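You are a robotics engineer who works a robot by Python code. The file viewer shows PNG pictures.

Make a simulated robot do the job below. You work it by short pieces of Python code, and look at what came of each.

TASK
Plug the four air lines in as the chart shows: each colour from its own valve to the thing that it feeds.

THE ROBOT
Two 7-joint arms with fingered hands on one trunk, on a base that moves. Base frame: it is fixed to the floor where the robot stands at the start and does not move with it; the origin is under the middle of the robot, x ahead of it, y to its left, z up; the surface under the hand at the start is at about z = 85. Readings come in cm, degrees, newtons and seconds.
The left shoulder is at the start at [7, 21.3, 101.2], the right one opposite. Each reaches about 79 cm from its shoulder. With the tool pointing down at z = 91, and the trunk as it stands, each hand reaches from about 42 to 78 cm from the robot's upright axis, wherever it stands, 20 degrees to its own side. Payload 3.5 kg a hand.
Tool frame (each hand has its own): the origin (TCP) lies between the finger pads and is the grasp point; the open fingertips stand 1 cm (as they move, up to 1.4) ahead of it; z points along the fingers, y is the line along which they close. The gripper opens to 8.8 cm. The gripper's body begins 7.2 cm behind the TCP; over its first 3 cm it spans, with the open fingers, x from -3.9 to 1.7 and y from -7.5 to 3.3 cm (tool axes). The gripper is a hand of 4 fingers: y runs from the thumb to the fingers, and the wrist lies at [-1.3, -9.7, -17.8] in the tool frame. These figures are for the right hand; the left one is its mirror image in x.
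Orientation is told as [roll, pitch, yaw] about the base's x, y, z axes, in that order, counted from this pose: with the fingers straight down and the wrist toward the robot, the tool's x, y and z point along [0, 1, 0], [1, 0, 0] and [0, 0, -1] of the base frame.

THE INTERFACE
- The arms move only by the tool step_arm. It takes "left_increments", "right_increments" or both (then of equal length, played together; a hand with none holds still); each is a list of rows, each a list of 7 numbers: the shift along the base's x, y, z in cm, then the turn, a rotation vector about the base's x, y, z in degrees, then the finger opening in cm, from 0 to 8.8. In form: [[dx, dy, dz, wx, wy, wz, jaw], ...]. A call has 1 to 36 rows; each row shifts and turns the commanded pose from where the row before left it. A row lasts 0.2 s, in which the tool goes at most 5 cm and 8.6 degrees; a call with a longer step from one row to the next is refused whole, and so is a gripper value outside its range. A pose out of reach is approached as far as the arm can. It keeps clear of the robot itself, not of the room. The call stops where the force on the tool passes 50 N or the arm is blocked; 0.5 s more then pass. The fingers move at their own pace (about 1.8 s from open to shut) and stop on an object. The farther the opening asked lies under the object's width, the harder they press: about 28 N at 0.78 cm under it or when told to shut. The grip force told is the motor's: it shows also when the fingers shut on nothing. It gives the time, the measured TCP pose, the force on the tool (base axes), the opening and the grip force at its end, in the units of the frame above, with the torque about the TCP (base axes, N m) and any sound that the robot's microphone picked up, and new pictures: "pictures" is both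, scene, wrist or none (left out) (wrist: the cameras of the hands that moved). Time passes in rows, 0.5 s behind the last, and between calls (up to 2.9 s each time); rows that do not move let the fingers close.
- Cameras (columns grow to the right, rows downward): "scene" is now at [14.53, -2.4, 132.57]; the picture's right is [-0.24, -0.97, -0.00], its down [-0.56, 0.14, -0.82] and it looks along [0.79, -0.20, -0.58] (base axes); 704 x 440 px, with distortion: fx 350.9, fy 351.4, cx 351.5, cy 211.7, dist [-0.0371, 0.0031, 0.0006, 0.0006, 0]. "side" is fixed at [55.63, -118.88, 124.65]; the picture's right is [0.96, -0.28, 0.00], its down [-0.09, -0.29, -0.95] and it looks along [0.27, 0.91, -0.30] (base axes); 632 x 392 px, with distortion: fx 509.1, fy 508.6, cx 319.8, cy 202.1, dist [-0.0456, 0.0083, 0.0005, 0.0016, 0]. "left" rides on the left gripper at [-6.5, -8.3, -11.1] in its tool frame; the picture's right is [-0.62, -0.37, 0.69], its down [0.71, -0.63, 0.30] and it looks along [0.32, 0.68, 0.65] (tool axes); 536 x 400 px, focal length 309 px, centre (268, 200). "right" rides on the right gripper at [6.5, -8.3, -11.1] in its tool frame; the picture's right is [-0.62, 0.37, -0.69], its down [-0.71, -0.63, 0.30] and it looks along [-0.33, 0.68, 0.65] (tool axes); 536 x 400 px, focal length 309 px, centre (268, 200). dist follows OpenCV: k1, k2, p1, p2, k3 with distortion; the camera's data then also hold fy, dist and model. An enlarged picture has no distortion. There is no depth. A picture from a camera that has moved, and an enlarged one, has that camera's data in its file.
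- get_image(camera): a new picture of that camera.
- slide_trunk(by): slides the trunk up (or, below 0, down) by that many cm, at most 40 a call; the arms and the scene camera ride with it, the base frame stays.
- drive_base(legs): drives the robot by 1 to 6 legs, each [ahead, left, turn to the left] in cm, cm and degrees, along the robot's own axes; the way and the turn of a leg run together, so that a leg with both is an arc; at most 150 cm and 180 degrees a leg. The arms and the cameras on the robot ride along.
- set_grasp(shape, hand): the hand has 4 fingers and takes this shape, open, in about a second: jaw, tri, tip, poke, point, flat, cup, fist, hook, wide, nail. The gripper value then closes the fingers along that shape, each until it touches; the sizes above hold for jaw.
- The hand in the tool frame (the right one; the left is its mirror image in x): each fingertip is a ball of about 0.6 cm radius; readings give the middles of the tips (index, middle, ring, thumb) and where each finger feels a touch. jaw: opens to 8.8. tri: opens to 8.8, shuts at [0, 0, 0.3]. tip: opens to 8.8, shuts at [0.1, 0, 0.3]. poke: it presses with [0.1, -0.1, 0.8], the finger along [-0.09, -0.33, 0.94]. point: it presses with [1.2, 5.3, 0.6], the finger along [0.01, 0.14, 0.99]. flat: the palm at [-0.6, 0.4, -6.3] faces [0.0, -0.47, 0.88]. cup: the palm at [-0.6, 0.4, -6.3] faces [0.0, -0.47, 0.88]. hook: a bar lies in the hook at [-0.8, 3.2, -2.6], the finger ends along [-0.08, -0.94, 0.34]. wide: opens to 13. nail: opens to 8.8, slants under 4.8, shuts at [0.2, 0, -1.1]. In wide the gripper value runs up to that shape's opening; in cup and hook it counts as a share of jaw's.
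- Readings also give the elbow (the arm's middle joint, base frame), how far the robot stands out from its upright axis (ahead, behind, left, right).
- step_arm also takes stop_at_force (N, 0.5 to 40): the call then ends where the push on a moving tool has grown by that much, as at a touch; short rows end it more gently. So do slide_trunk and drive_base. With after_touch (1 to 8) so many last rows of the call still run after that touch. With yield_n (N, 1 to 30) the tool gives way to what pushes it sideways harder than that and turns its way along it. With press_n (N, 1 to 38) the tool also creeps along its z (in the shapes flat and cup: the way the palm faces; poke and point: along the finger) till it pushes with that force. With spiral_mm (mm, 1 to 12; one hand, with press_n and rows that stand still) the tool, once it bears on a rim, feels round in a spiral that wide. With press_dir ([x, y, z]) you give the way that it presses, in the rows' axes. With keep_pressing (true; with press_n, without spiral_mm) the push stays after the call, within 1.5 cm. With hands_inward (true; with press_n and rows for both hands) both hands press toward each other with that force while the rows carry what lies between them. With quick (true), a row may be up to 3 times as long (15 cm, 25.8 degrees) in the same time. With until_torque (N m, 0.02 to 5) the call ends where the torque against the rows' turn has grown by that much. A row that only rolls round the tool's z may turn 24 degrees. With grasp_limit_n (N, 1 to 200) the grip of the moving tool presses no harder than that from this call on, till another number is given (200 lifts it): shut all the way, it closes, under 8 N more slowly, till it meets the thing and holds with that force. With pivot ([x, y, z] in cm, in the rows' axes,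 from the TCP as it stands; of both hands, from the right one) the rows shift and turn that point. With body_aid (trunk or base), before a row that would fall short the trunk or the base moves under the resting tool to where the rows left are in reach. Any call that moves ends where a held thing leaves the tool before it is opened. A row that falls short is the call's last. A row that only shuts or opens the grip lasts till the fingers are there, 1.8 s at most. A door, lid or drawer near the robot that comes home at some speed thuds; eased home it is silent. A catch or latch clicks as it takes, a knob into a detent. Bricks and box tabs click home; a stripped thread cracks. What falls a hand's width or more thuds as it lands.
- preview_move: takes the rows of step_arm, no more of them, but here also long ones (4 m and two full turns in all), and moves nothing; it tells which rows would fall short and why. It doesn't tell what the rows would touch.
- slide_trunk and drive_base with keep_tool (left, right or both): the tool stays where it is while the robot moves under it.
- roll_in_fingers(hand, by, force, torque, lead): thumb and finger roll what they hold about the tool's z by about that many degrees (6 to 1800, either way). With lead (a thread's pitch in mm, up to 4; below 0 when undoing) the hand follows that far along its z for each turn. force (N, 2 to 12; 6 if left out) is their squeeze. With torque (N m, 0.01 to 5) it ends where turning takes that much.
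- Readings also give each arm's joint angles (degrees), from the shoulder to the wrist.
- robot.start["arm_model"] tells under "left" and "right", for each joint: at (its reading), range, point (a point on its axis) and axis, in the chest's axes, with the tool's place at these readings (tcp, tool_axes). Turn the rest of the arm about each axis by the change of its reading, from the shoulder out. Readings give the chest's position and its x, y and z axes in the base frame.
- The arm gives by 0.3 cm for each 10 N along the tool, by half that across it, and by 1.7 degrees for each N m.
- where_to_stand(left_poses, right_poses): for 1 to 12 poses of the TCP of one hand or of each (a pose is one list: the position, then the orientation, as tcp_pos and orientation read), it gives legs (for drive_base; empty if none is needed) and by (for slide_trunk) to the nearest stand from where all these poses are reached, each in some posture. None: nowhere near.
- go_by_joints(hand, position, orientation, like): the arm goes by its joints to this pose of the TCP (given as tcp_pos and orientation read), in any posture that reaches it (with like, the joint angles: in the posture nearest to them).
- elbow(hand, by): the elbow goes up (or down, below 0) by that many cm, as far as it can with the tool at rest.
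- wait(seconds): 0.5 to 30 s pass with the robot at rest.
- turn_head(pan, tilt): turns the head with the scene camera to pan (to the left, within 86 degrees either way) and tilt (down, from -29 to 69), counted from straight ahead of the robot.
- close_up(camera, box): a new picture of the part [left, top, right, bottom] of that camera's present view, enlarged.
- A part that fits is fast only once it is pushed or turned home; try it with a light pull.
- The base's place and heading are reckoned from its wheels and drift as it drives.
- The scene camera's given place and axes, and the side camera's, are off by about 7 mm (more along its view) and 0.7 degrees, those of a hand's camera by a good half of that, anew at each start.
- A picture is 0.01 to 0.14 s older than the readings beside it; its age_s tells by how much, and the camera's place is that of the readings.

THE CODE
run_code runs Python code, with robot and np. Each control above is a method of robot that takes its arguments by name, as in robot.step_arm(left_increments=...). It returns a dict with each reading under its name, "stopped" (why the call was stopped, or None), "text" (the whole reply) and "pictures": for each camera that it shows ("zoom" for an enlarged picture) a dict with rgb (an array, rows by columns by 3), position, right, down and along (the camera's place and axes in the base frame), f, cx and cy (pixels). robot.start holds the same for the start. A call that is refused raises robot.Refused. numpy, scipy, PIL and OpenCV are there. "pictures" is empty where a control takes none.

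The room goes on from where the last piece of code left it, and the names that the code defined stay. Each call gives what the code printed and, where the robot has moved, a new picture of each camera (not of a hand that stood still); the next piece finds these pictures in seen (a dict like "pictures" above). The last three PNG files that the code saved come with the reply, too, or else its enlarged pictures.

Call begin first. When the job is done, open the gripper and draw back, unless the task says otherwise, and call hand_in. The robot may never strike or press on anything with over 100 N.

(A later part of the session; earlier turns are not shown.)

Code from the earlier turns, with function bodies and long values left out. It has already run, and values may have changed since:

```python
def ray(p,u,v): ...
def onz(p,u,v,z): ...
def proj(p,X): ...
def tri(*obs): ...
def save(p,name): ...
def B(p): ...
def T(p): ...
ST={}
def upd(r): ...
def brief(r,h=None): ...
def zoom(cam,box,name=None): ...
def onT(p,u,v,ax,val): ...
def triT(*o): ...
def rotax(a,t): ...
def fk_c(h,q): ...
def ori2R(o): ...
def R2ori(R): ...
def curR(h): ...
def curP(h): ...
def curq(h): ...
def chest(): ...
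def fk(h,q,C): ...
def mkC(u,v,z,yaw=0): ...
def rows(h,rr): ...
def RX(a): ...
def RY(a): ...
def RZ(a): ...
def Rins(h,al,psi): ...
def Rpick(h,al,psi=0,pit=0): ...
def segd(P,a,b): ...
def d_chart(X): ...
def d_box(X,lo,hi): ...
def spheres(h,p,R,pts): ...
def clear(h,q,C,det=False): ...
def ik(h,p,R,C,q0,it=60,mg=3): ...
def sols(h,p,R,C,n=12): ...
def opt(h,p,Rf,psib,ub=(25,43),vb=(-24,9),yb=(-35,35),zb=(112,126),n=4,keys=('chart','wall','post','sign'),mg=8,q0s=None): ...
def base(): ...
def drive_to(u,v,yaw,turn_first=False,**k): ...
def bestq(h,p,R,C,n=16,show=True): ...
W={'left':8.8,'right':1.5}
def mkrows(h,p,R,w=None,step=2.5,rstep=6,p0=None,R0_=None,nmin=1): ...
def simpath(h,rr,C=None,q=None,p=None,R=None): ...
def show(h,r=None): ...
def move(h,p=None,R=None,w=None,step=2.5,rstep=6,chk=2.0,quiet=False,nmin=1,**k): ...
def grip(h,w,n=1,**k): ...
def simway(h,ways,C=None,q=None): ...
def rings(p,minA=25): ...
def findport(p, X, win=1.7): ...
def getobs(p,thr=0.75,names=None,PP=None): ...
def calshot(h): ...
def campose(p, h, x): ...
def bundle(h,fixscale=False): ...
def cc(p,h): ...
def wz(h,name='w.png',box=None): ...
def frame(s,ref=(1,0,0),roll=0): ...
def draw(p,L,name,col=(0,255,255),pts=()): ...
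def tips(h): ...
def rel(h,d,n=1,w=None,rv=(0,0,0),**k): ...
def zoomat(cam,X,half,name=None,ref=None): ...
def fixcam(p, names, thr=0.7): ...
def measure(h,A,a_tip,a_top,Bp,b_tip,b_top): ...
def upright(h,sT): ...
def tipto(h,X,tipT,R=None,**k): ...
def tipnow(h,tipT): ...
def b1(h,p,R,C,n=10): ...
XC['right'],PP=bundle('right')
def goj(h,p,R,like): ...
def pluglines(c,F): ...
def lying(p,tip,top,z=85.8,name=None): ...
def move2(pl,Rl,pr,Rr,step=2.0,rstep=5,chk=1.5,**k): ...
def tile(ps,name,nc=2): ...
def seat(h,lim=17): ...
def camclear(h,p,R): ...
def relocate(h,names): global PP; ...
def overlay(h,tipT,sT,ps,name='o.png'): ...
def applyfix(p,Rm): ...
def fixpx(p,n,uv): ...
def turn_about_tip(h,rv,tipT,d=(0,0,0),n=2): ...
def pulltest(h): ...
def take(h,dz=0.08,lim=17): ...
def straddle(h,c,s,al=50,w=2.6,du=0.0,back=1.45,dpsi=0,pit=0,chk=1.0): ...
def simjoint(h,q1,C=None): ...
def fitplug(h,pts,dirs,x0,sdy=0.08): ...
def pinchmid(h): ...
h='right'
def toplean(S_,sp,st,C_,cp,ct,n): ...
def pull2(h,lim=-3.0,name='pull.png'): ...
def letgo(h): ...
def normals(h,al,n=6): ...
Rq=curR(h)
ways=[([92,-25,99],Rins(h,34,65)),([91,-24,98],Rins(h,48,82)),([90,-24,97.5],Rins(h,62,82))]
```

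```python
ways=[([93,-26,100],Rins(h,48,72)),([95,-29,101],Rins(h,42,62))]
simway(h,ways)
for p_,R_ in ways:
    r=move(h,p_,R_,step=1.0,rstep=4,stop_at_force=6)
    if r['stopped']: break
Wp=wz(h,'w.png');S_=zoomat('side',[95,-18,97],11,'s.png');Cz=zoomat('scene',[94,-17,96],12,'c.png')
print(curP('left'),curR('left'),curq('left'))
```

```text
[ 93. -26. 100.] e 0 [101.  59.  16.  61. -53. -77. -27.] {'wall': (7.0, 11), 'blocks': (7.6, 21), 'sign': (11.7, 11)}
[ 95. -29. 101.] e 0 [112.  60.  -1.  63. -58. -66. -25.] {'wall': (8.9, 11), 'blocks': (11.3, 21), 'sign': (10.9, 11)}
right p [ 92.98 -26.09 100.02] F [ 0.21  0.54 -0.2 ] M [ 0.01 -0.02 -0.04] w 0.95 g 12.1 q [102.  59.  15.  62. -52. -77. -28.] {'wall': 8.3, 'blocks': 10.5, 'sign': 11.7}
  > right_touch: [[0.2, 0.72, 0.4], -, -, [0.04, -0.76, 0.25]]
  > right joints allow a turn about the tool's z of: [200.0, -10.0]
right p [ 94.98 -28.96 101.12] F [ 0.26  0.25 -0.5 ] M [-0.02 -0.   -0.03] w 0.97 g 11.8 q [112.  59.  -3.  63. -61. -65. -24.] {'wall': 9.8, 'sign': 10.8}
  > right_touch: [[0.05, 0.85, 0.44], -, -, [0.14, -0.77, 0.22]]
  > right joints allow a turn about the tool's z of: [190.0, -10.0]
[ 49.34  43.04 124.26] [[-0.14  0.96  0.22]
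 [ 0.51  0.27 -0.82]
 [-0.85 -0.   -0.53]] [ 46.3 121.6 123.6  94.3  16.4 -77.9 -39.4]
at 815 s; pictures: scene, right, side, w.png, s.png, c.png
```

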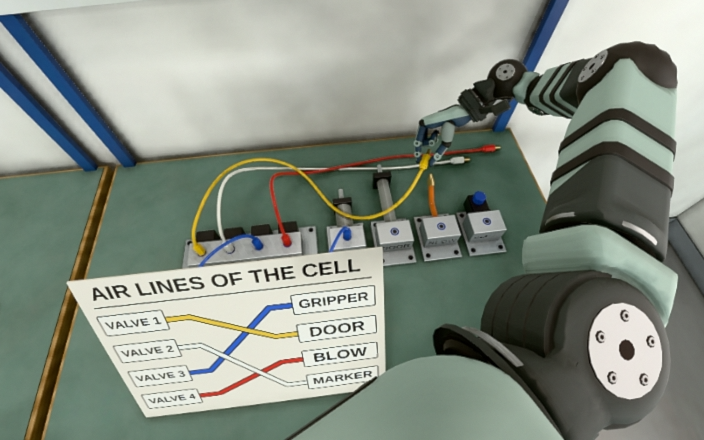

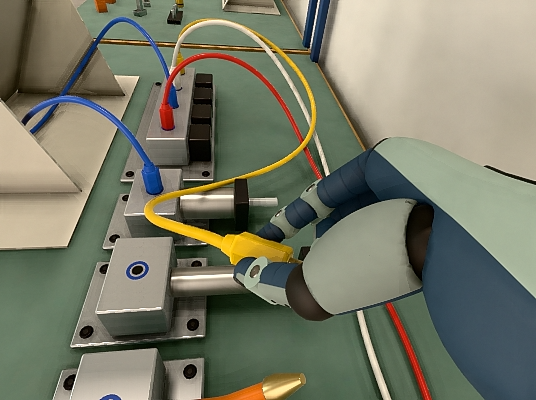

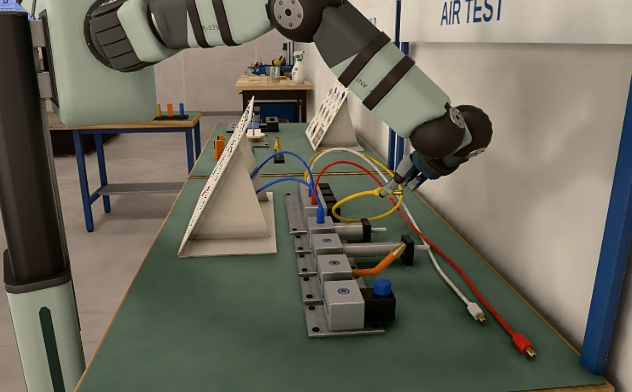

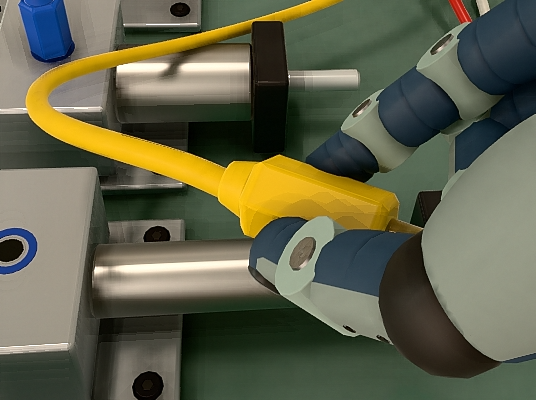

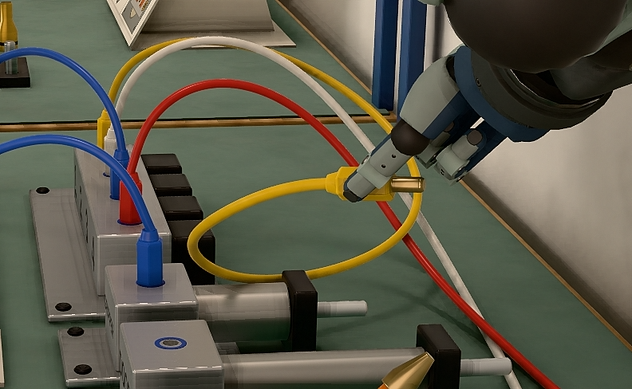

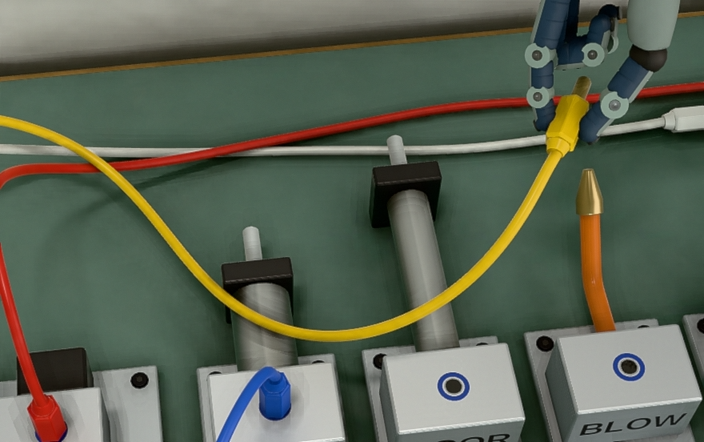

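```python
def curve3(A,pa,Bc,pb):
    from scipy.interpolate import splprep,splev
    tck,_=splprep(np.array(pb,float).T,s=0,k=2);tt=np.linspace(0,1,300);Q=np.array(splev(tt,tck)).T
    out=[];last=0
    for p in pa:
        es=[]
        for i in range(last,len(Q)):
            X,e=triT((A,*p),(Bc,*Q[i]));es.append((max(e),i,X))
        # first local minimum that is small
        k=None
        for j in range(len(es)):
            if es[j][0]<0.12 and (j+1==len(es) or es[j+1][0]>=es[j][0]): k=j;break
        if k is None: k=int(np.argmin([e[0] for e in es]))
        last=es[k][1];out.append(es[k][2]);print(p,es[k][2],round(es[k][0],2))
    return np.array(out)
Sf=fixpx(S_,'D',(170,343));Cf=fixpx(Cz,'D',(453,386))
HY=curve3(Cf,[(556,152),(530,208),(497,252),(455,290),(405,320),(350,336),(290,331),(240,308),(195,268),(150,213),(100,162),(50,133)],Sf,[(332,184),(280,190),(240,204),(205,225),(192,244),(200,262),(225,275),(265,280),(310,275),(350,264),(385,247),(408,225),(417,200),(408,160),(385,125),(340,88),(290,59)])
print(np.r_[0,np.cumsum(np.linalg.norm(np.diff(HY,axis=0),axis=1))])
```

```text
(556, 152) [ 93.41 -27.83 100.62] 0.04
(530, 208) [ 90.68 -26.    99.72] 0.02
(497, 252) [ 89.05 -24.13  98.42] 0.01
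(455, 290) [ 87.97 -21.9   96.86] 0.02
(405, 320) [ 87.54 -19.33  95.07] 0.0
(350, 336) [ 87.98 -16.53  93.27] 0.03
(290, 331) [ 90.04 -13.52  90.91] 0.01
(240, 308) [ 92.79 -10.92  89.47] 0.02
(195, 268) [96.32 -8.54 88.77] 0.01
(150, 213) [100.55  -6.13  88.92] 0.02
(100, 162) [104.05  -3.34  89.96] 0.0
(50, 133) [105.53  -0.51  91.38] 0.0
[ 0.    3.41  6.21  9.14 12.29 15.65 20.   24.04 28.36 33.23 37.83 41.32]
at 815 s; pictures: none, as the robot has not moved
```

```python
C0=chest()
def sph(h,q,C=None):
    C=chest() if C is None else C
    p,R,pts,_=fk(h,q,C);return spheres(h,p,R,pts)
def armgap(ql,qr):
    A=sph('left',ql);Bq=sph('right',qr);D=np.linalg.norm(A[:,None,:3]-Bq[None,:,:3],axis=2)-A[:,None,3]-Bq[None,:,3]
    return round(float(D.min()),1),np.unravel_index(D.argmin(),D.shape)
qr_ins,_=ik('right',PP['D']+[0.3,-0.1,3],Rins('right',52,65),C0,curq('right'))
Hc=np.array([87.7,-20.7,96.0])
for al,pit,ps in ((35,25,0),(35,15,-15),(45,25,0),(45,15,-20),(30,30,0)):
    RL=RZ(ps)@RY(pit)@Rins('left',al,0)
    for nm,P_,qr in (('cap',Hc+1.7*RL[:,2],curq('right')),('fin',np.array([86,-17,105.])+1.0*RL[:,2],qr_ins)):
        so=sols('left',P_,RL,C0,n=10)
        for x in so[:2]: print((al,pit,ps),nm,x[1].round(0),{k:v for k,v in x[2].items() if v[0]<9},armgap(x[1],qr))
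```

```text
(35, 25, 0) fin [111. -18.  63.  78.  28. -15.  13.] {'chart': (7.1, 14)} (8.5, (np.int64(20), np.int64(18)))
(35, 25, 0) fin [102. -15.  75.  75.  43. -10.   2.] {'chart': (7.1, 14)} (8.5, (np.int64(20), np.int64(18)))
(35, 15, -15) fin [116. -20.  50.  80.   6. -16.   6.] {'chart': (7.4, 14)} (8.4, (np.int64(20), np.int64(18)))
(35, 15, -15) fin [116. -19.  51.  80.   7. -16.   5.] {'chart': (7.4, 14)} (8.4, (np.int64(20), np.int64(18)))
(45, 25, 0) cap [ 81. -20.  72.  61.  33.  -3.  -7.] {'chart': (-0.0, 8), 'blocks': (4.3, 20)} (11.0, (np.int64(18), np.int64(20)))
(45, 25, 0) cap [ 81. -20.  72.  61.  33.  -2.  -8.] {'chart': (-0.0, 8), 'blocks': (4.3, 20)} (11.0, (np.int64(18), np.int64(20)))
(45, 25, 0) fin [118. -20.  46.  84.  -0. -11.  32.] {'chart': (6.2, 13)} (8.5, (np.int64(20), np.int64(18)))
(45, 25, 0) fin [89. -8. 87. 79. 47.  1. -4.] {'chart': (6.2, 13)} (8.5, (np.int64(20), np.int64(18)))
(45, 15, -20) fin [ 97.  -9.  71.  76.  26. -16. -17.] {'chart': (7.0, 9)} (8.2, (np.int64(20), np.int64(18)))
(45, 15, -20) fin [101. -11.  64.  77.  17. -18. -10.] {'chart': (6.9, 10)} (8.2, (np.int64(20), np.int64(18)))
at 815 s; pictures: none, as the robot has not moved
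```

```python
RL=RY(25)@Rins('left',40,0)
for (bu,bv,yaw) in [(40.5,-18,10),(40.5,-22,10),(40.5,-22,0),(40.5,-15,0),(40.5,-22,-10),(40.5,-15,-10)]:
    C=mkC(bu+0.2,bv,126,yaw);print((bu,bv,yaw))
    for nm,hh,P_,R_ in (('Lcap','left',Hc+1.7*RL[:,2],RL),('Lfin','left',np.array([86,-17,104.]),RL),('Rnow','right',curP('right'),curR('right')),('Rins','right',PP['D']+[0.3,-0.1,1.2],Rins('right',52,62))):
        so=[x for x in sols(hh,P_,R_,C,n=8) if x[1][0]>60]
        for x in so[:1]: print('   ',nm,x[1].round(0),{k:v for k,v in x[2].items() if v[0]<8 and k not in('blocks','table')})
```

```text
(40.5, -18, 10)
    Lcap [100.   6.  52.  91.  18.   1.   9.] {'chart': (3.5, 9)}
    Lfin [105.  22.  67. 103.  35.  -2.   6.] {'chart': (6.9, 13)}
    Rnow [102.  39.  35.  66. -12. -64. -49.] {}
    Rins [ 86.  18.  -2.  58. -75. -33.  -9.] {}
(40.5, -22, 10)
    Lcap [117. -20.   5.  93. -31.   3.  38.] {'chart': (3.8, 10)}
    Lfin [116.  23.  50. 106.  20.  -7.   8.] {'chart': (6.9, 13)}
    Rnow [102.  32.  26.  64. -32. -59. -32.] {}
    Rins [ 82.  35.  51.  74.  -2. -49. -56.] {}
(40.5, -22, 0)
    Lcap [118. -20. -10. 103. -43.  13.  40.] {'chart': (5.0, 10)}
    Lfin [132. -20. -19. 114. -56.   5.  36.] {'chart': (6.9, 13)}
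    Rnow [ 83.  13.  35.  27. -58. -73.  -4.] {}
    Rins [ 80.  19.  53.  61.  -0. -55. -54.] {}
(40.5, -15, 0)
    Lcap [119. -20.   6.  98. -26.  10.  45.] {'chart': (4.6, 10)}
    Lfin [108.  30.  64. 112.  35.   4.  13.] {'chart': (6.9, 13)}
    Rnow [ 93.  25.  44.  48.  -7. -75. -51.] {}
    Rins [ 83.  23.  35.  59. -31. -60. -36.] {}
(40.5, -22, -10)
    Lcap [115. -20. -25. 111. -56.  21.  38.] {'chart': (5.4, 11)}
    Lfin [129. -18. -35. 122. -67.  10.  31.] {'chart': (6.9, 13)}
    Rins [ 75.  -0.  62.  38.  22. -66. -71.] {}
(40.5, -15, -10)
    Lcap [120. -18.  -6. 108. -35.  18.  46.] {'chart': (5.4, 11)}
    Lfin [109.  45.  63. 121.  39.   9.  14.] {'chart': (6.9, 13)}
    Rins [ 77.   9.  51.  44.  -0. -70. -57.] {}
at 815 s; pictures: none, as the robot has not moved
```

```python
r=drive_to(40.5,-18,7,keep_tool='right');show(h,r);show('left')
r=robot.turn_head(pan=-10,tilt=58);upd(r)
PPold={k:v.copy() for k,v in PP.items()}
relocate(h,['D']);print(PP['D']-PPold['D'])
RL=RY(28)@Rins('left',40,0)
C0=chest()
for P_ in ([88,-8,118],[90,-13,108]):
    for x in sols('left',np.array(P_,float),RL,C0,n=10)[:3]: print(P_,x[1].round(0),{k:v for k,v in x[2].items() if v[0]<9},armgap(x[1],curq('right')))
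print(curq('left'),curP('left'))
```

```text
drive None [ 41.13 -18.1    6.5 ]
right p [ 94.94 -29.41 101.16] F [0.54 0.4  0.1 ] M [-0.02 -0.06 -0.02] w 1.01 g 11.5 q [ 98.  29.  19.  54. -52. -60. -18.] {'wall': 10.2, 'sign': 11.1}
  > right_touch: [[0.07, 0.76, 0.39], -, -, [0.02, -0.73, 0.24]]
left p [ 66.5   29.37 124.06] F [ 0.28 -0.46  0.5 ] M [-0.04  0.01  0.01] w 3.19 g 0.0 q [ 46. 122. 123.  94.  16. -78. -39.] {}
   D [ 86.02 -22.19  90.1 ] 0.93
shift [0.14 0.28 0.  ]
[ 0.09 -0.03  0.  ]
[88, -8, 118] [138.  31.  44. 104.  22. -32.  13.] {} (25.1, (np.int64(20), np.int64(20)))
[88, -8, 118] [148. -11. -14. 100. -57. -24.  47.] {} (25.1, (np.int64(20), np.int64(20)))
[88, -8, 118] [134.  34.  52. 103.  31. -30.  10.] {} (25.1, (np.int64(20), np.int64(20)))
[90, -13, 108] [126.  18.  37. 100.   9. -19.  17.] {} (15.9, (np.int64(20), np.int64(20)))
[90, -13, 108] [135. -11.  -2.  98. -41. -14.  42.] {} (15.9, (np.int64(20), np.int64(20)))
[90, -13, 108] [134.   2.  14.  99. -21. -18.  32.] {} (15.9, (np.int64(20), np.int64(20)))
[ 46.5 121.8 123.4  94.4  16.4 -78.  -39.4] [ 66.49  29.38 124.05]
at 821 s; pictures: scene, right, left, side
```

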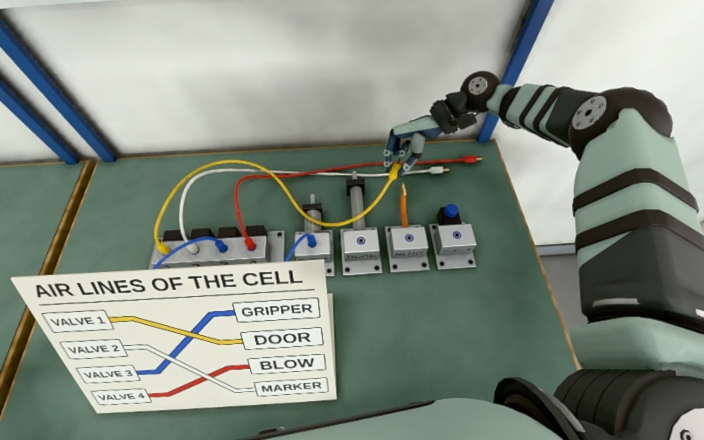

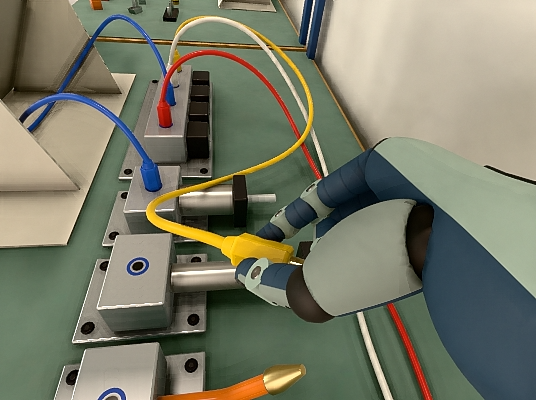

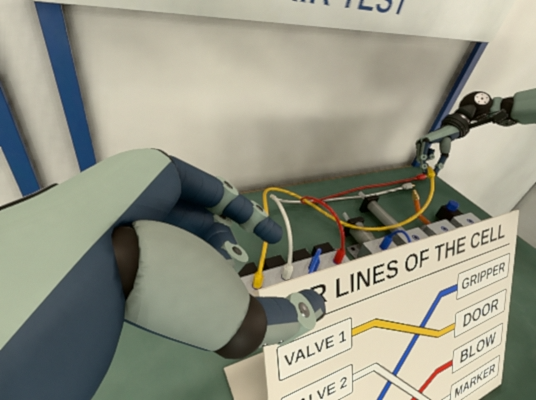

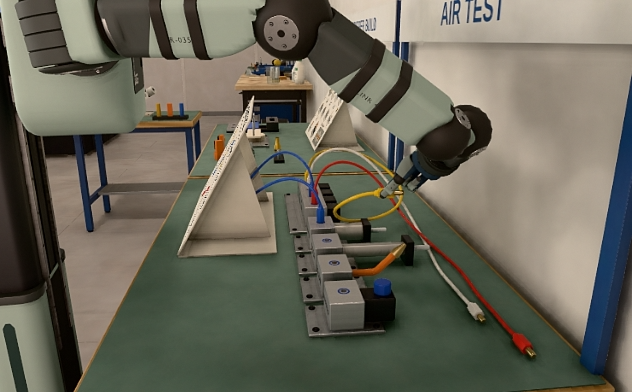

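```python
L='left'
ways=[([84,18,124],Rins(L,50,-10)),([88,0,120],RY(15)@Rins(L,45,0)),([90,-12,112],RL),([90.5,-16,104],RL),(Hc+1.7*RL[:,2],RL)]
q=simway(L,ways)
```

```text
[ 84.  18. 124.] e 1.9 [-30. 144. 144.  86. -80. -37.  16.] {'chart': (11.5, 21)}
[ 88.   0. 120.] e 13.4 [ -6. 144. 144. 140. -43.  -5. -13.] {'chart': (7.2, 14)}
[ 90. -12. 112.] e 23.2 [-15. 144. 144. 141. -43. -10. -12.] {'chart': (2.1, 21)}
[ 90.5 -16.  104. ] e 27.4 [-26. 144. 144. 141. -47.  -8. -20.] {'chart': (-1.5, 17)}
[ 87.09 -21.79  94.85] e 32.0 [-39. 144. 144. 141. -51.  -8. -29.] {'chart': (-4.6, 18)}
at 821 s; pictures: none, as the robot has not moved
```

```python
def simj(h,q0,q1,n=20):
    worst={};zs=[];gap=99
    for t_ in np.linspace(0,1,n):
        q=q0+(q1-q0)*t_;p=fk(h,q,chest())[0];zs.append(p)
        for k,v in clear(h,q,chest(),True).items():
            if k not in worst or v[0]<worst[k][0]: worst[k]=v
        g=armgap(q,curq('right'))[0] if h=='left' else armgap(curq('left'),q)[0];gap=min(gap,g)
    zs=np.array(zs);print('worst',{k:v for k,v in worst.items() if v[0]<15},'gap',gap,'tcp range',zs.min(0).round(0),zs.max(0).round(0))
for P_,R_ in (([84,5,122],RY(15)@Rins(L,45,0)),([84,14,122],RY(10)@Rins(L,50,0)),([88,-5,120],RL)):
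    for q0 in ([125,60,65,110,35,-35,0],[140,40,35,110,10,-30,15]):
        q,e=ik(L,np.array(P_,float),R_,chest(),q0);print(P_,q.round(0),e);simj(L,curq(L),q)
```

```text
[84, 5, 122] [138.  66.  61. 113.  48. -29. -13.] 0
worst {'chart': (5.8, 14)} gap 29.6 tcp range [ 66.   5. 120.] [ 84.  30. 124.]
[84, 5, 122] [162.  53.  22. 115.  20. -33.  -4.] 0
worst {'chart': (3.7, 14)} gap 29.6 tcp range [ 66.   3. 119.] [ 84.  30. 124.]
[84, 14, 122] [140.  77.  58. 103.  52. -36. -30.] 0
worst {'chart': (5.9, 21)} gap 29.6 tcp range [ 66.  14. 119.] [ 84.  30. 124.]
[84, 14, 122] [166.  69.  19. 105.  31. -41. -21.] 0
worst {'chart': (3.8, 14)} gap 29.6 tcp range [ 66.  12. 118.] [ 84.  30. 124.]
[88, -5, 120] [129.  40.  64. 100.  46. -33.   1.] 0
worst {'chart': (4.7, 14)} gap 28.7 tcp range [ 66.  -5. 119.] [ 88.  30. 124.]
[88, -5, 120] [145.  31.  35. 103.  16. -37.  14.] 0
worst {'chart': (3.6, 14)} gap 27.5 tcp range [ 66.  -6. 119.] [ 88.  30. 124.]
at 821 s; pictures: none, as the robot has not moved
```

```python
move(L,curP(L)+[3,0,5],curR(L),stop_at_force=8)
P_=np.array([85,6,127.]);R_=RY(15)@Rins(L,45,0)
q,e=ik(L,P_,R_,chest(),[135,66,66,110,50,-35,-13]);print(q.round(0),e);simj(L,curq(L),q)
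assert e==0
goj(L,P_,R_,q)
ways=[([90,-10,116],RL),([90.5,-16,105],RL),(Hc+1.7*RL[:,2],RL)]
q=simway(L,ways);show('right')
```

```text
left p [ 69.58  29.51 129.06] F [ 0.12 -0.08 -0.1 ] M [ 0.04 -0.    0.01] w 3.19 g 0.0 q [ 39. 120. 138.  89.  18. -80. -32.] {}
  > right_touch: [[0.1, 0.78, 0.44], -, -, [0.0, -0.68, 0.25]]
  > left joints allow a turn about the tool's z of: [30.0, -60.0]
[140.  63.  67. 104.  55. -35. -15.] 0
worst {'chart': (10.2, 14)} gap 29.6 tcp range [ 69.   6. 124.] [ 85.  30. 129.]
left p [ 85.08   5.88 127.04] F [ 0.06  0.82 -0.3 ] M [ 0.01 -0.03  0.  ] w 3.19 g 0.1 q [141.  63.  65. 105.  54. -36. -14.] {}
  > right_touch: [[0.01, 0.85, 0.36], -, -, [-0.1, -0.74, 0.24]]
[ 90. -10. 116.] e 0 [121.  33.  67.  98.  43. -26.   4.] {}
[ 90.5 -16.  105. ] e 0 [107.  24.  64.  95.  35. -11.   4.] {}
[ 87.09 -21.79  94.85] e 0 [94. 15. 61. 94. 28.  3.  4.] {'chart': (4.4, 9), 'table': (9.5, 20), 'blocks': (4.2, 20)}
right p [ 95.05 -29.47 101.11] F [ 0.5  -0.52 -1.1 ] M [-0.05 -0.02  0.03] w 1.01 g 11.4 q [ 99.  29.  19.  55. -53. -60. -18.] {'wall': 10.1, 'sign': 11.0}
at 828 s; pictures: scene, left, side
```

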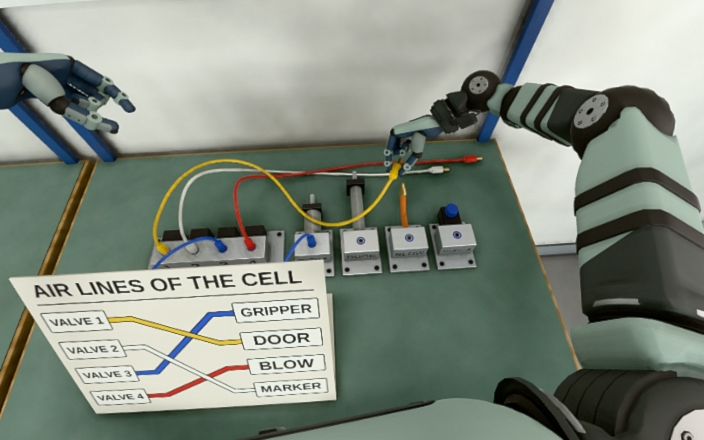

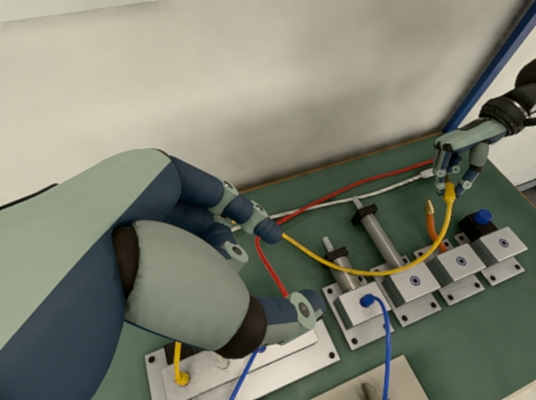

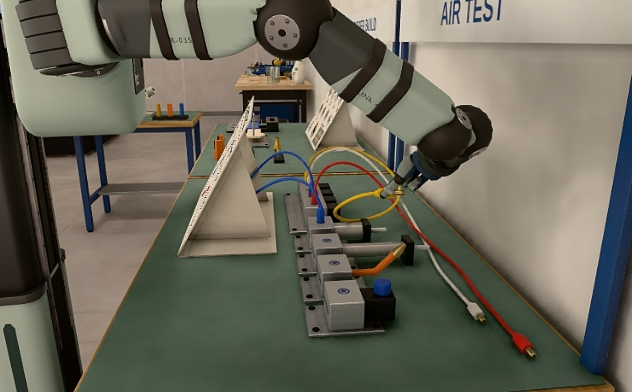

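```python
move(L,[90,-10,116],RL,stop_at_force=8,quiet=True)
move(L,Hc-5.5*RL[:,2],RL,w=4.0,step=2,stop_at_force=5)
Lp=cc(robot.get_image(camera=L)['pictures'][L],L);save(Lp,'l.png')
S_=zoomat('side',[92,-20,98],8,'s.png');Cz=zoomat('scene',[91,-20,97],9,'c.png')
print(proj(Lp,B(Hc)),proj(S_,B(Hc)),proj(Cz,B(Hc)),tips(L))
```

```text
left p [ 89.84 -17.25  99.95] F [-0.55  0.82  0.3 ] M [-0.02 -0.01  0.03] w 3.93 g 0.0 q [102.  22.  61.  95.  30.  -6.   3.] {'chart': 8.6, 'blocks': 9.4}
  > right_touch: [[0.09, 0.74, 0.44], -, -, [0.11, -0.72, 0.22]]
  > left joints allow a turn about the tool's z of: [110.0, -80.0]
[345.44 281.57] [214.65 250.91] [375.18 300.95] [array([ 92.02, -17.41,  98.47]), array([ 87.32, -17.27, 101.06])]
at 845 s; pictures: scene, left, side, l.png, s.png, c.png
```

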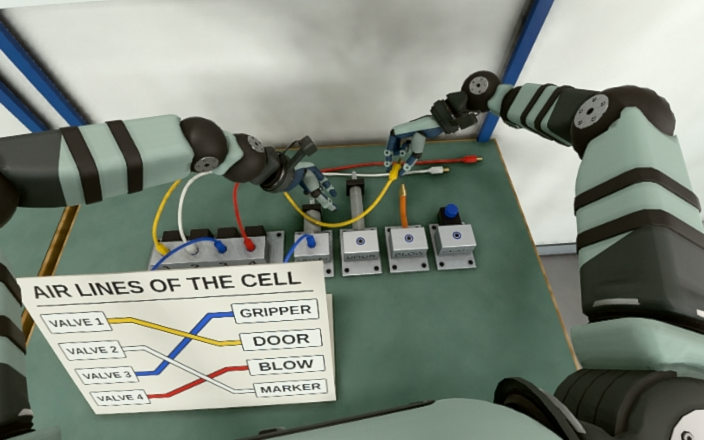

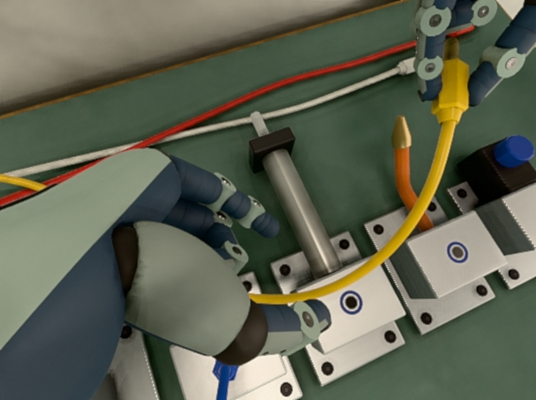

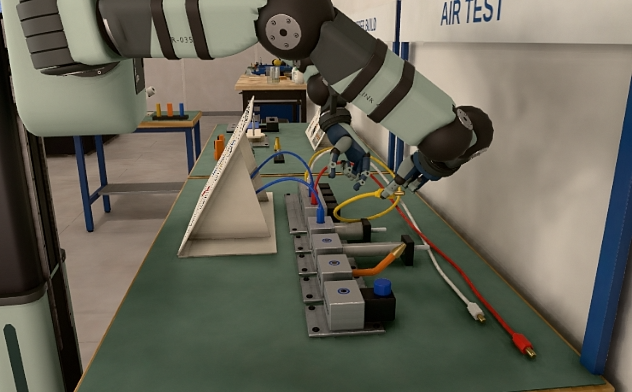

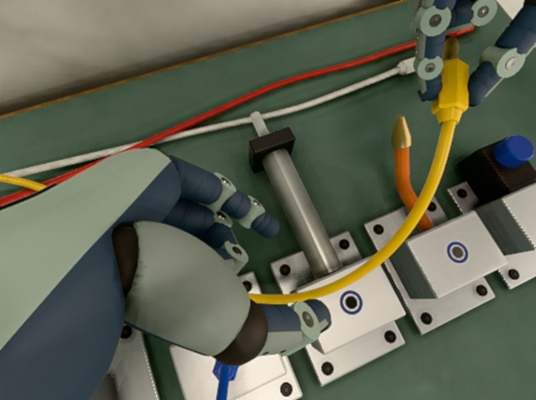

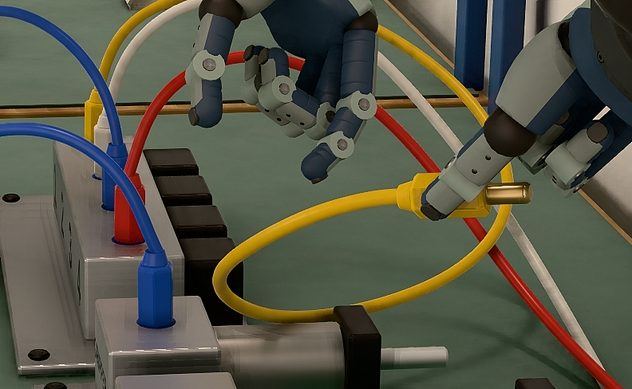

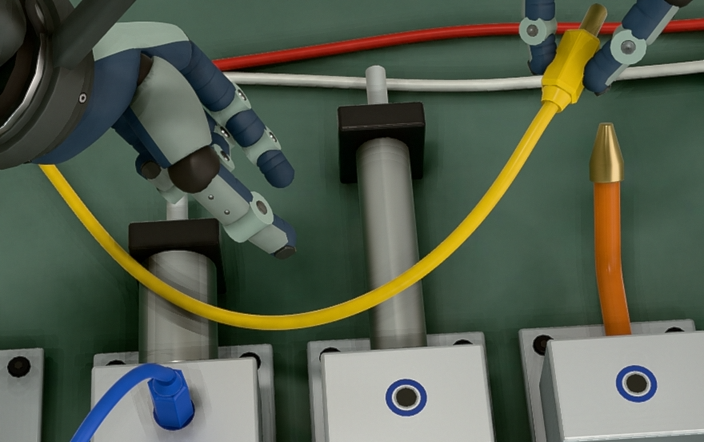

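```python
Hc2=Hc+[0.3,-0.1,0]
move(L,Hc2+2.0*RL[:,2],RL,step=1.0,stop_at_force=4)
S0=zoomat('side',Hc2,4.5,'s0.png')
r=grip(L,0.1,4,grasp_limit_n=5);show(L,r);show('right')
Lp=cc(robot.get_image(camera=L)['pictures'][L],L)
S_=zoomat('side',Hc2,4.5,'s.png');Cz=zoomat('scene',Hc2,5,'c.png')
```

```text
left p [ 87.19 -22.04  94.46] F [ 0.15 -0.89  0.4 ] M [ 0.   -0.01 -0.01] w 3.93 g 0.1 q [94. 14. 60. 94. 26.  3.  5.] {'chart': 4.4, 'table': 9.2, 'blocks': 3.9}
  > right_touch: [[0.06, 0.89, 0.36], -, -, [0.1, -0.65, 0.21]]
  > left joints allow a turn about the tool's z of: [120.0, -70.0]
left p [ 87.16 -22.03  94.47] F [0.08 0.12 0.3 ] M [ 0.01 -0.01  0.01] w 0.01 g 5.7 q [94. 14. 60. 94. 26.  3.  5.] {'chart': 4.3, 'table': 9.2, 'blocks': 3.9}
  > left_mean force: [0.03, -0.16, 0.08]
  > right_mean force: [0.03, 0.11, -0.3]
  > right_touch: [[0.1, 0.9, 0.33], -, -, [0.09, -0.73, 0.21]]
  > left joints allow a turn about the tool's z of: [120.0, -70.0]
right p [ 95.07 -29.62 101.12] F [-0.3  -0.05 -0.6 ] M [-0.02  0.01  0.  ] w 0.93 g 11.8 q [ 99.  29.  18.  55. -53. -60. -18.] {'wall': 10.1, 'sign': 11.0}
at 851 s; pictures: scene, left, side, s0.png, s.png, c.png
```

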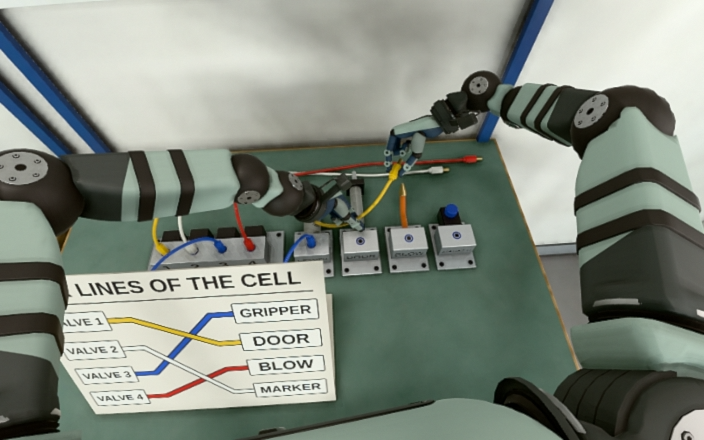

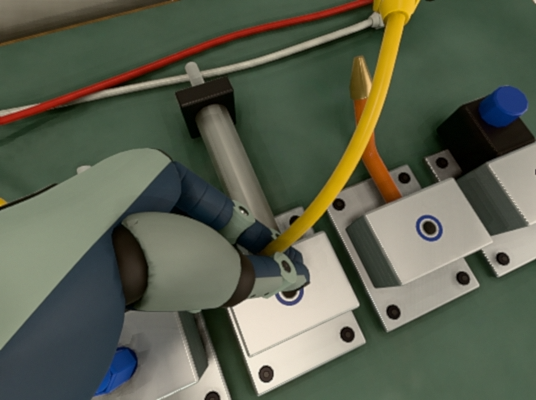

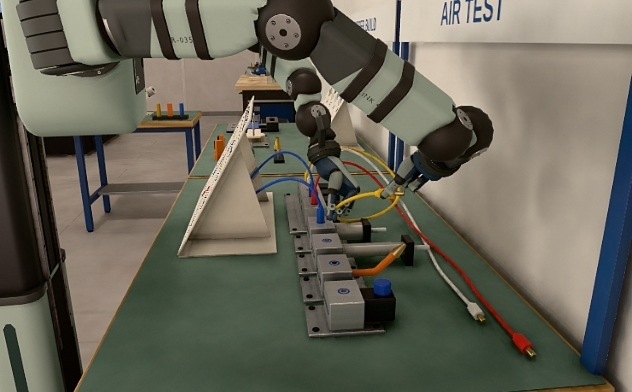

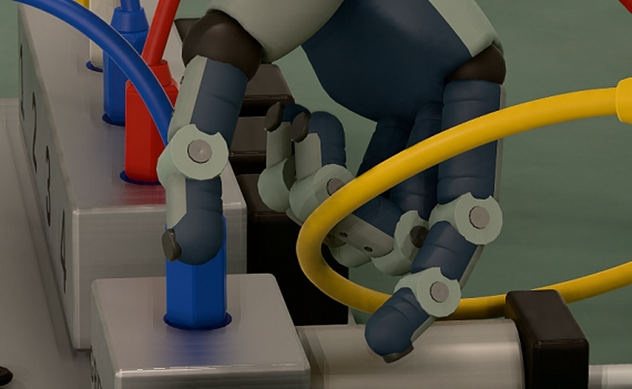

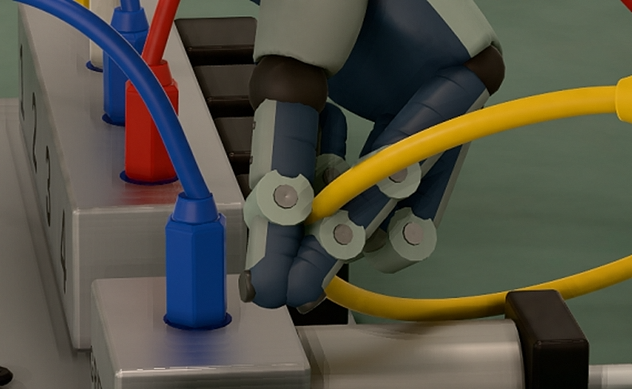

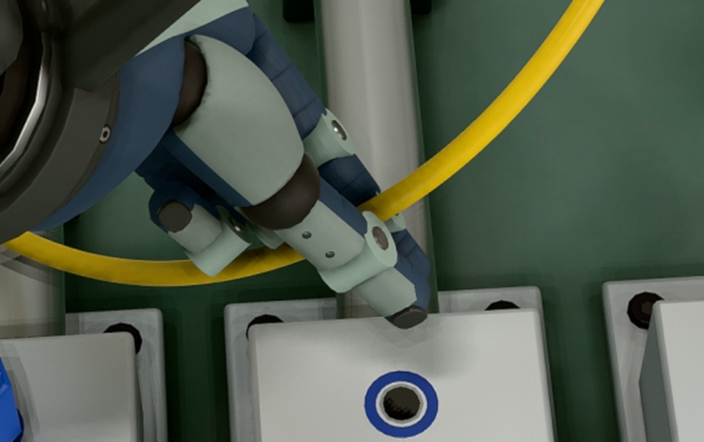

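```python
RL2=RZ(-25)@RY(12)@Rins(L,25,0)
Pl=np.array([89,-19,106.]);Pr=np.array([90.5,-26,98.]);Rr=Rins('right',50,68)
ql=simway(L,[(Pl,RL2)]);qr=simway('right',[(Pr,Rr)]);print(armgap(ql,qr))
ql2=simway(L,[(Pl,RL2),([90,-17,101.5],RL2)]);qr2=simway('right',[(Pr,Rr),(PP['D']+[0.3,-0.1,3],Rins('right',56,68))]);print(armgap(ql2,qr2))
```

```text
[ 89. -19. 106.] e 0 [115.  15.  59.  96.  29. -12. -21.] {'chart': (5.6, 9), 'table': (11.0, 20), 'blocks': (5.7, 20)}
[ 90.5 -26.   98. ] e 0 [ 90.  26.  26.  54. -53. -65. -17.] {'wall': (10.3, 11), 'blocks': (7.6, 21)}
(7.0, (np.int64(20), np.int64(18)))
[ 89. -19. 106.] e 0 [115.  15.  59.  96.  29. -12. -21.] {'chart': (5.6, 9), 'table': (11.0, 20), 'blocks': (5.7, 20)}
[ 90.  -17.  101.5] e 0 [110.  16.  55.  94.  26. -10. -26.] {'chart': (9.1, 15)}
[ 90.5 -26.   98. ] e 0 [ 90.  26.  26.  54. -53. -65. -17.] {'wall': (10.3, 11), 'blocks': (7.6, 21)}
[ 86.32 -22.29  93.1 ] e 0 [ 83.  23.  26.  57. -53. -59. -19.] {'table': (7.5, 21), 'blocks': (2.2, 21)}
(6.4, (np.int64(20), np.int64(18)))
at 851 s; pictures: none, as the robot has not moved
```

```python
W[L]=0.05
move2([88,-20,101],RZ(-10)@RY(22)@Rins(L,33,0),[93.5,-28,100],Rins('right',44,65),step=1.0,rstep=3,stop_at_force=5)
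move2(Pl,RL2,Pr,Rr,step=1.0,rstep=3,stop_at_force=5)
Wp=wz('right','w.png');S_=zoomat('side',[90,-22,101],8,'s.png');Cz=zoomat('scene',[90,-22,100],9,'c.png')
```

```text
left p [ 88.25 -19.99 100.97] F [ 0.27  1.37 -0.4 ] M [ 0.01 -0.04 -0.01] w 0.01 g 5.1 q [104.  15.  61.  96.  31.  -5.  -5.] {'chart': 9.3, 'blocks': 11.0}
right p [ 93.53 -27.86 100.06] F [ 0.52 -1.23 -0.7 ] M [ 0.02 -0.02  0.02] w 0.96 g 11.8 q [ 95.  27.  21.  54. -53. -62. -18.] {'wall': 10.4, 'blocks': 10.8}
  > right_touch: [[0.25, 0.78, 0.43], -, -, [0.08, -0.69, 0.15]]
  > left joints allow a turn about the tool's z of: [120.0, -70.0]
  > right joints allow a turn about the tool's z of: [160.0, -20.0]
left p [ 88.89 -19.05 106.06] F [ 0.93 -1.26 -2.1 ] M [ 0.05 -0.    0.05] w 0.01 g 5.1 q [114.  15.  59.  97.  30. -11. -22.] {'chart': 10.9}
right p [ 90.54 -26.14  97.97] F [-0.82  0.06  1.8 ] M [0.02 0.04 0.02] w 0.91 g 20.6 q [ 89.  26.  26.  54. -53. -65. -18.] {'wall': 11.4, 'blocks': 7.7}
  > right_touch: [[0.15, 0.94, 0.35], -, -, [0.45, -0.6, 0.13]]
  > left joints allow a turn about the tool's z of: [110.0, -70.0]
  > right joints allow a turn about the tool's z of: [160.0, -10.0]
at 858 s; pictures: scene, right, left, side, w.png, s.png, c.png
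```

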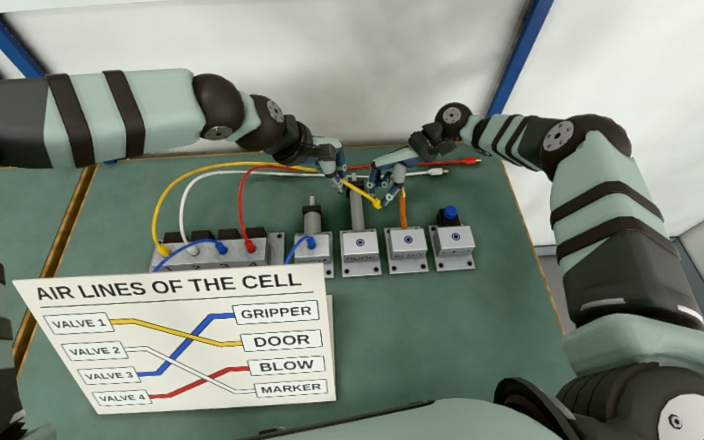

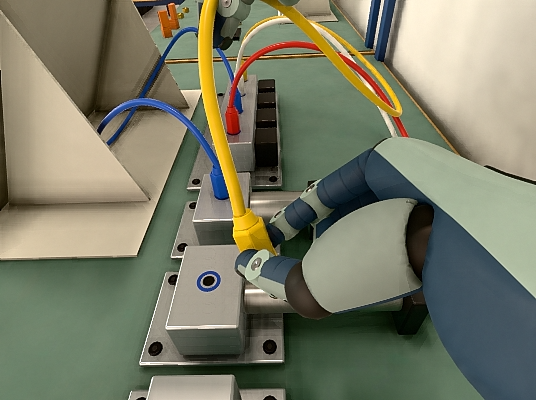

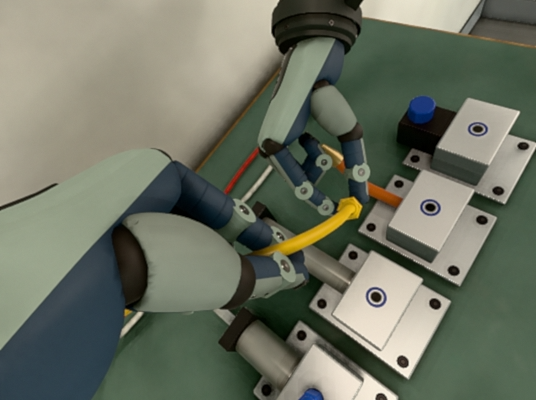

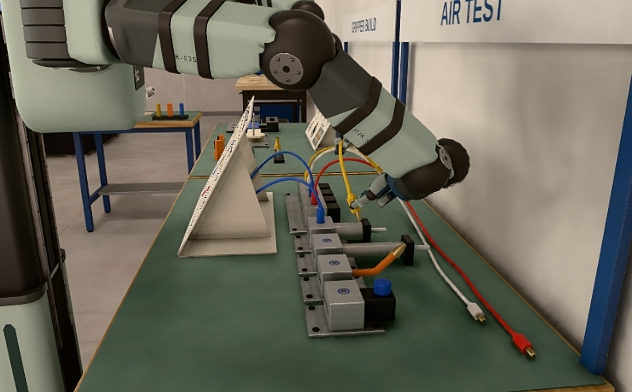

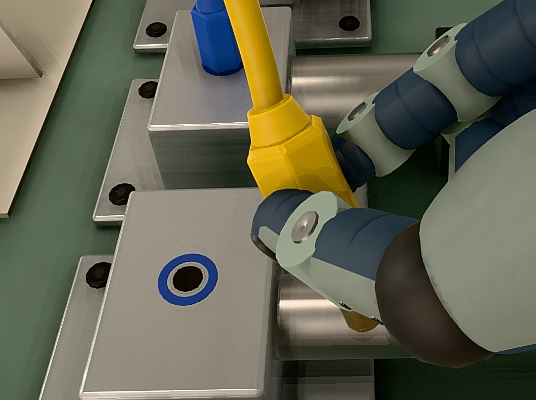

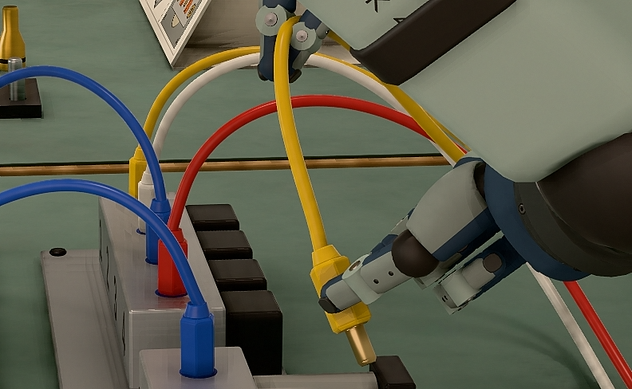

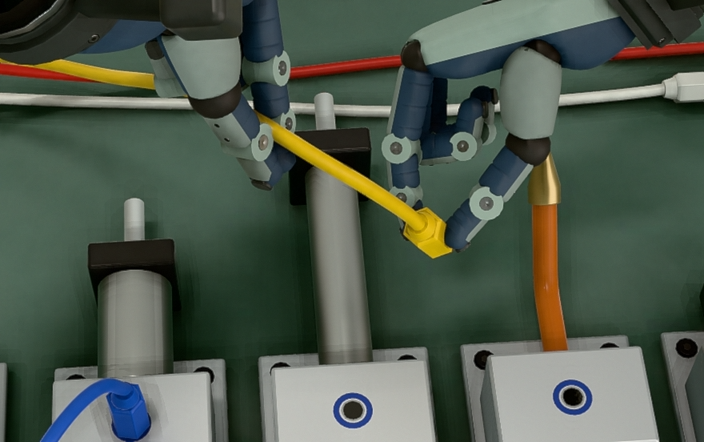

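```python
rel(L,[0.1,-0.35,-0.15],n=2)
r=grip('right',0,1,grasp_limit_n=20);show('right',r);print(ST['right_fingertips'])
move(L,curP(L)+[2.3,-2.8,1.4],RL2,step=0.5,stop_at_force=3);show('right')
Wp=wz('right','w.png');S_=zoomat('side',[90,-25,99],6,'s.png');Cz=zoomat('scene',[90,-24,99],7,'c.png');print(ST['right_fingertips'],ST.get('right_touch'),armgap(curq(L),curq('right')))
```

```text
left p [ 88.81 -19.58 105.99] F [-0.11 -0.53 -1.1 ] M [-0.03 -0.04  0.01] w 0.01 g 4.8 q [114.  14.  59.  96.  30. -10. -22.] {'chart': 10.8}
  > right_touch: [[0.14, 1.0, 0.25], -, -, [-0.05, -0.45, 0.17]]
  > left joints allow a turn about the tool's z of: [110.0, -70.0]
right p [ 90.49 -26.15  97.94] F [ 0.31 -0.05  1.8 ] M [-0.02 -0.02 -0.01] w 0.92 g 9.1 q [ 90.  26.  26.  54. -53. -65. -18.] {'wall': 11.5, 'blocks': 7.8}
  > left_mean force: [-0.07, -0.6, -0.84]
  > right_mean force: [-0.35, 0.5, 0.84]
  > right_touch: [[0.09, 0.93, 0.34], -, -, [0.07, -0.64, 0.2]]
  > right joints allow a turn about the tool's z of: [170.0, -20.0]
[[0.09, 0.96, 0.36], [-0.69, -0.12, -4.93], [-2.15, -0.24, -5.52], [0.13, -0.99, 0.28]]
left p [ 91.07 -22.24 107.29] F [ 0.89 -0.45 -0.7 ] M [ 0.    0.   -0.01] w 0.01 g 4.7 q [114.   8.  60.  88.  30. -15. -20.] {}
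  > right_touch: [[0.19, 0.88, 0.3], -, -, [0.11, -0.64, 0.15]]
  > left joints allow a turn about the tool's z of: [90.0, -60.0]
right p [ 90.36 -26.16  97.89] F [0.38 0.17 0.2 ] M [ 0.01 -0.01  0.  ] w 0.92 g 9.1 q [ 90.  26.  26.  54. -53. -65. -18.] {'wall': 11.5, 'blocks': 7.7}
[[0.07, 0.92, 0.28], [-0.69, -0.12, -4.93], [-2.15, -0.24, -5.52], [0.13, -0.99, 0.28]] [[0.19, 0.88, 0.3], None, None, [0.11, -0.64, 0.15]] (5.8, (np.int64(20), np.int64(18)))
at 864 s; pictures: scene, left, side, w.png, s.png, c.png
```

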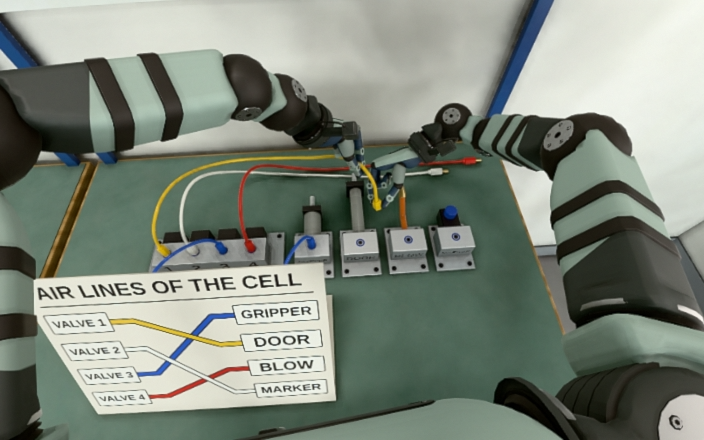

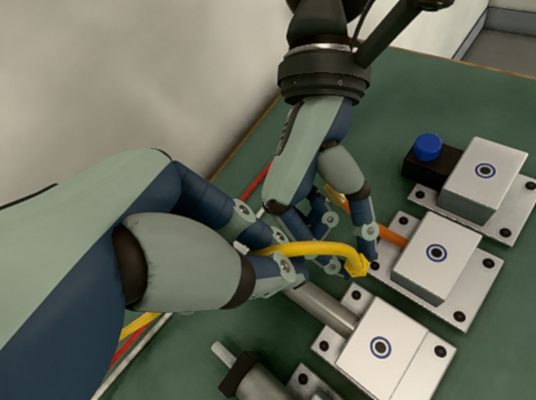

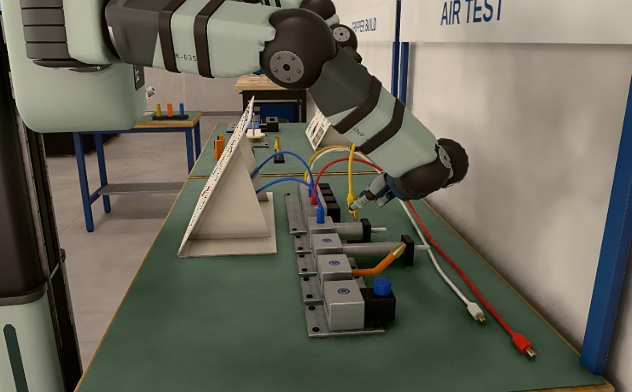

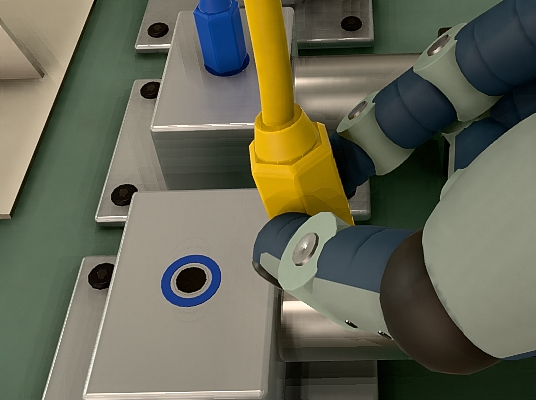

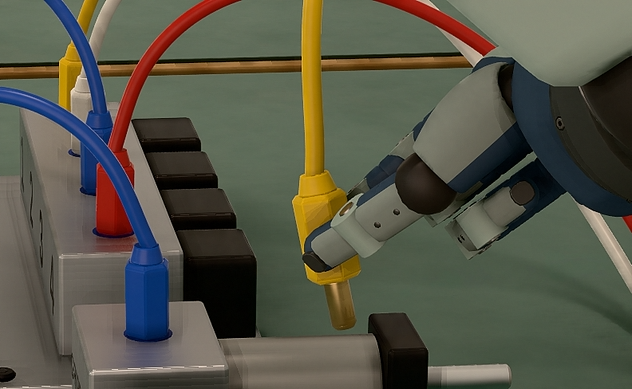

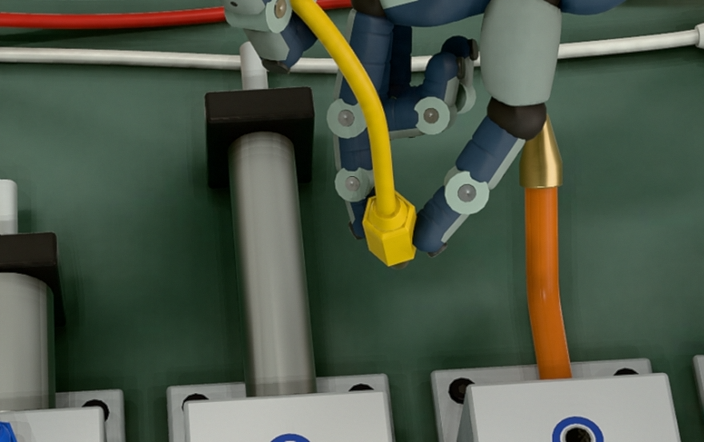

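```python
h='right'
s_=np.array([np.sin(np.radians(12))*0.93,-0.07,-0.98]);pm=np.array([0.12,0.05,0.3])
tipT=pm+curR(h).T@(2.55*s_);sT=curR(h).T@s_
Rr=Rins(h,58,66);Pr=PP['D']+[0,0,1.4]-Rr@tipT
dP=Pr-curP(h);print(Pr,dP)
move2(curP(L)+dP+[0.9,-0.2,-0.1],RL2,Pr,Rr,step=0.6,rstep=2,stop_at_force=3)
Xm=PP['D']+[0,0,3]
Wp=wz('right','w.png');S_=zoomat('side',Xm,4.0,'s.png');Cz=zoomat('scene',Xm,4,'c.png')
```

```text
[ 86.12 -22.31  94.1 ] [-4.24  3.85 -3.79]
left p [ 87.72 -18.43 103.55] F [-0.49 -0.69 -1.7 ] M [ 0.04 -0.    0.01] w 0.01 g 5.1 q [111.  16.  58. 100.  29.  -6. -22.] {'chart': 8.3}
right p [ 86.28 -22.14  94.12] F [ 0.81 -0.57  1.2 ] M [ 0.02 -0.01 -0.02] w 0.92 g 8.7 q [ 83.  24.  27.  58. -52. -58. -18.] {'table': 8.5, 'blocks': 3.2}
  > right_touch: [[0.11, 0.82, 0.37], -, -, [0.14, -0.67, 0.22]]
  > left joints allow a turn about the tool's z of: [120.0, -80.0]
  > right joints allow a turn about the tool's z of: [130.0, -20.0]
at 867 s; pictures: scene, right, left, side, w.png, s.png, c.png
```

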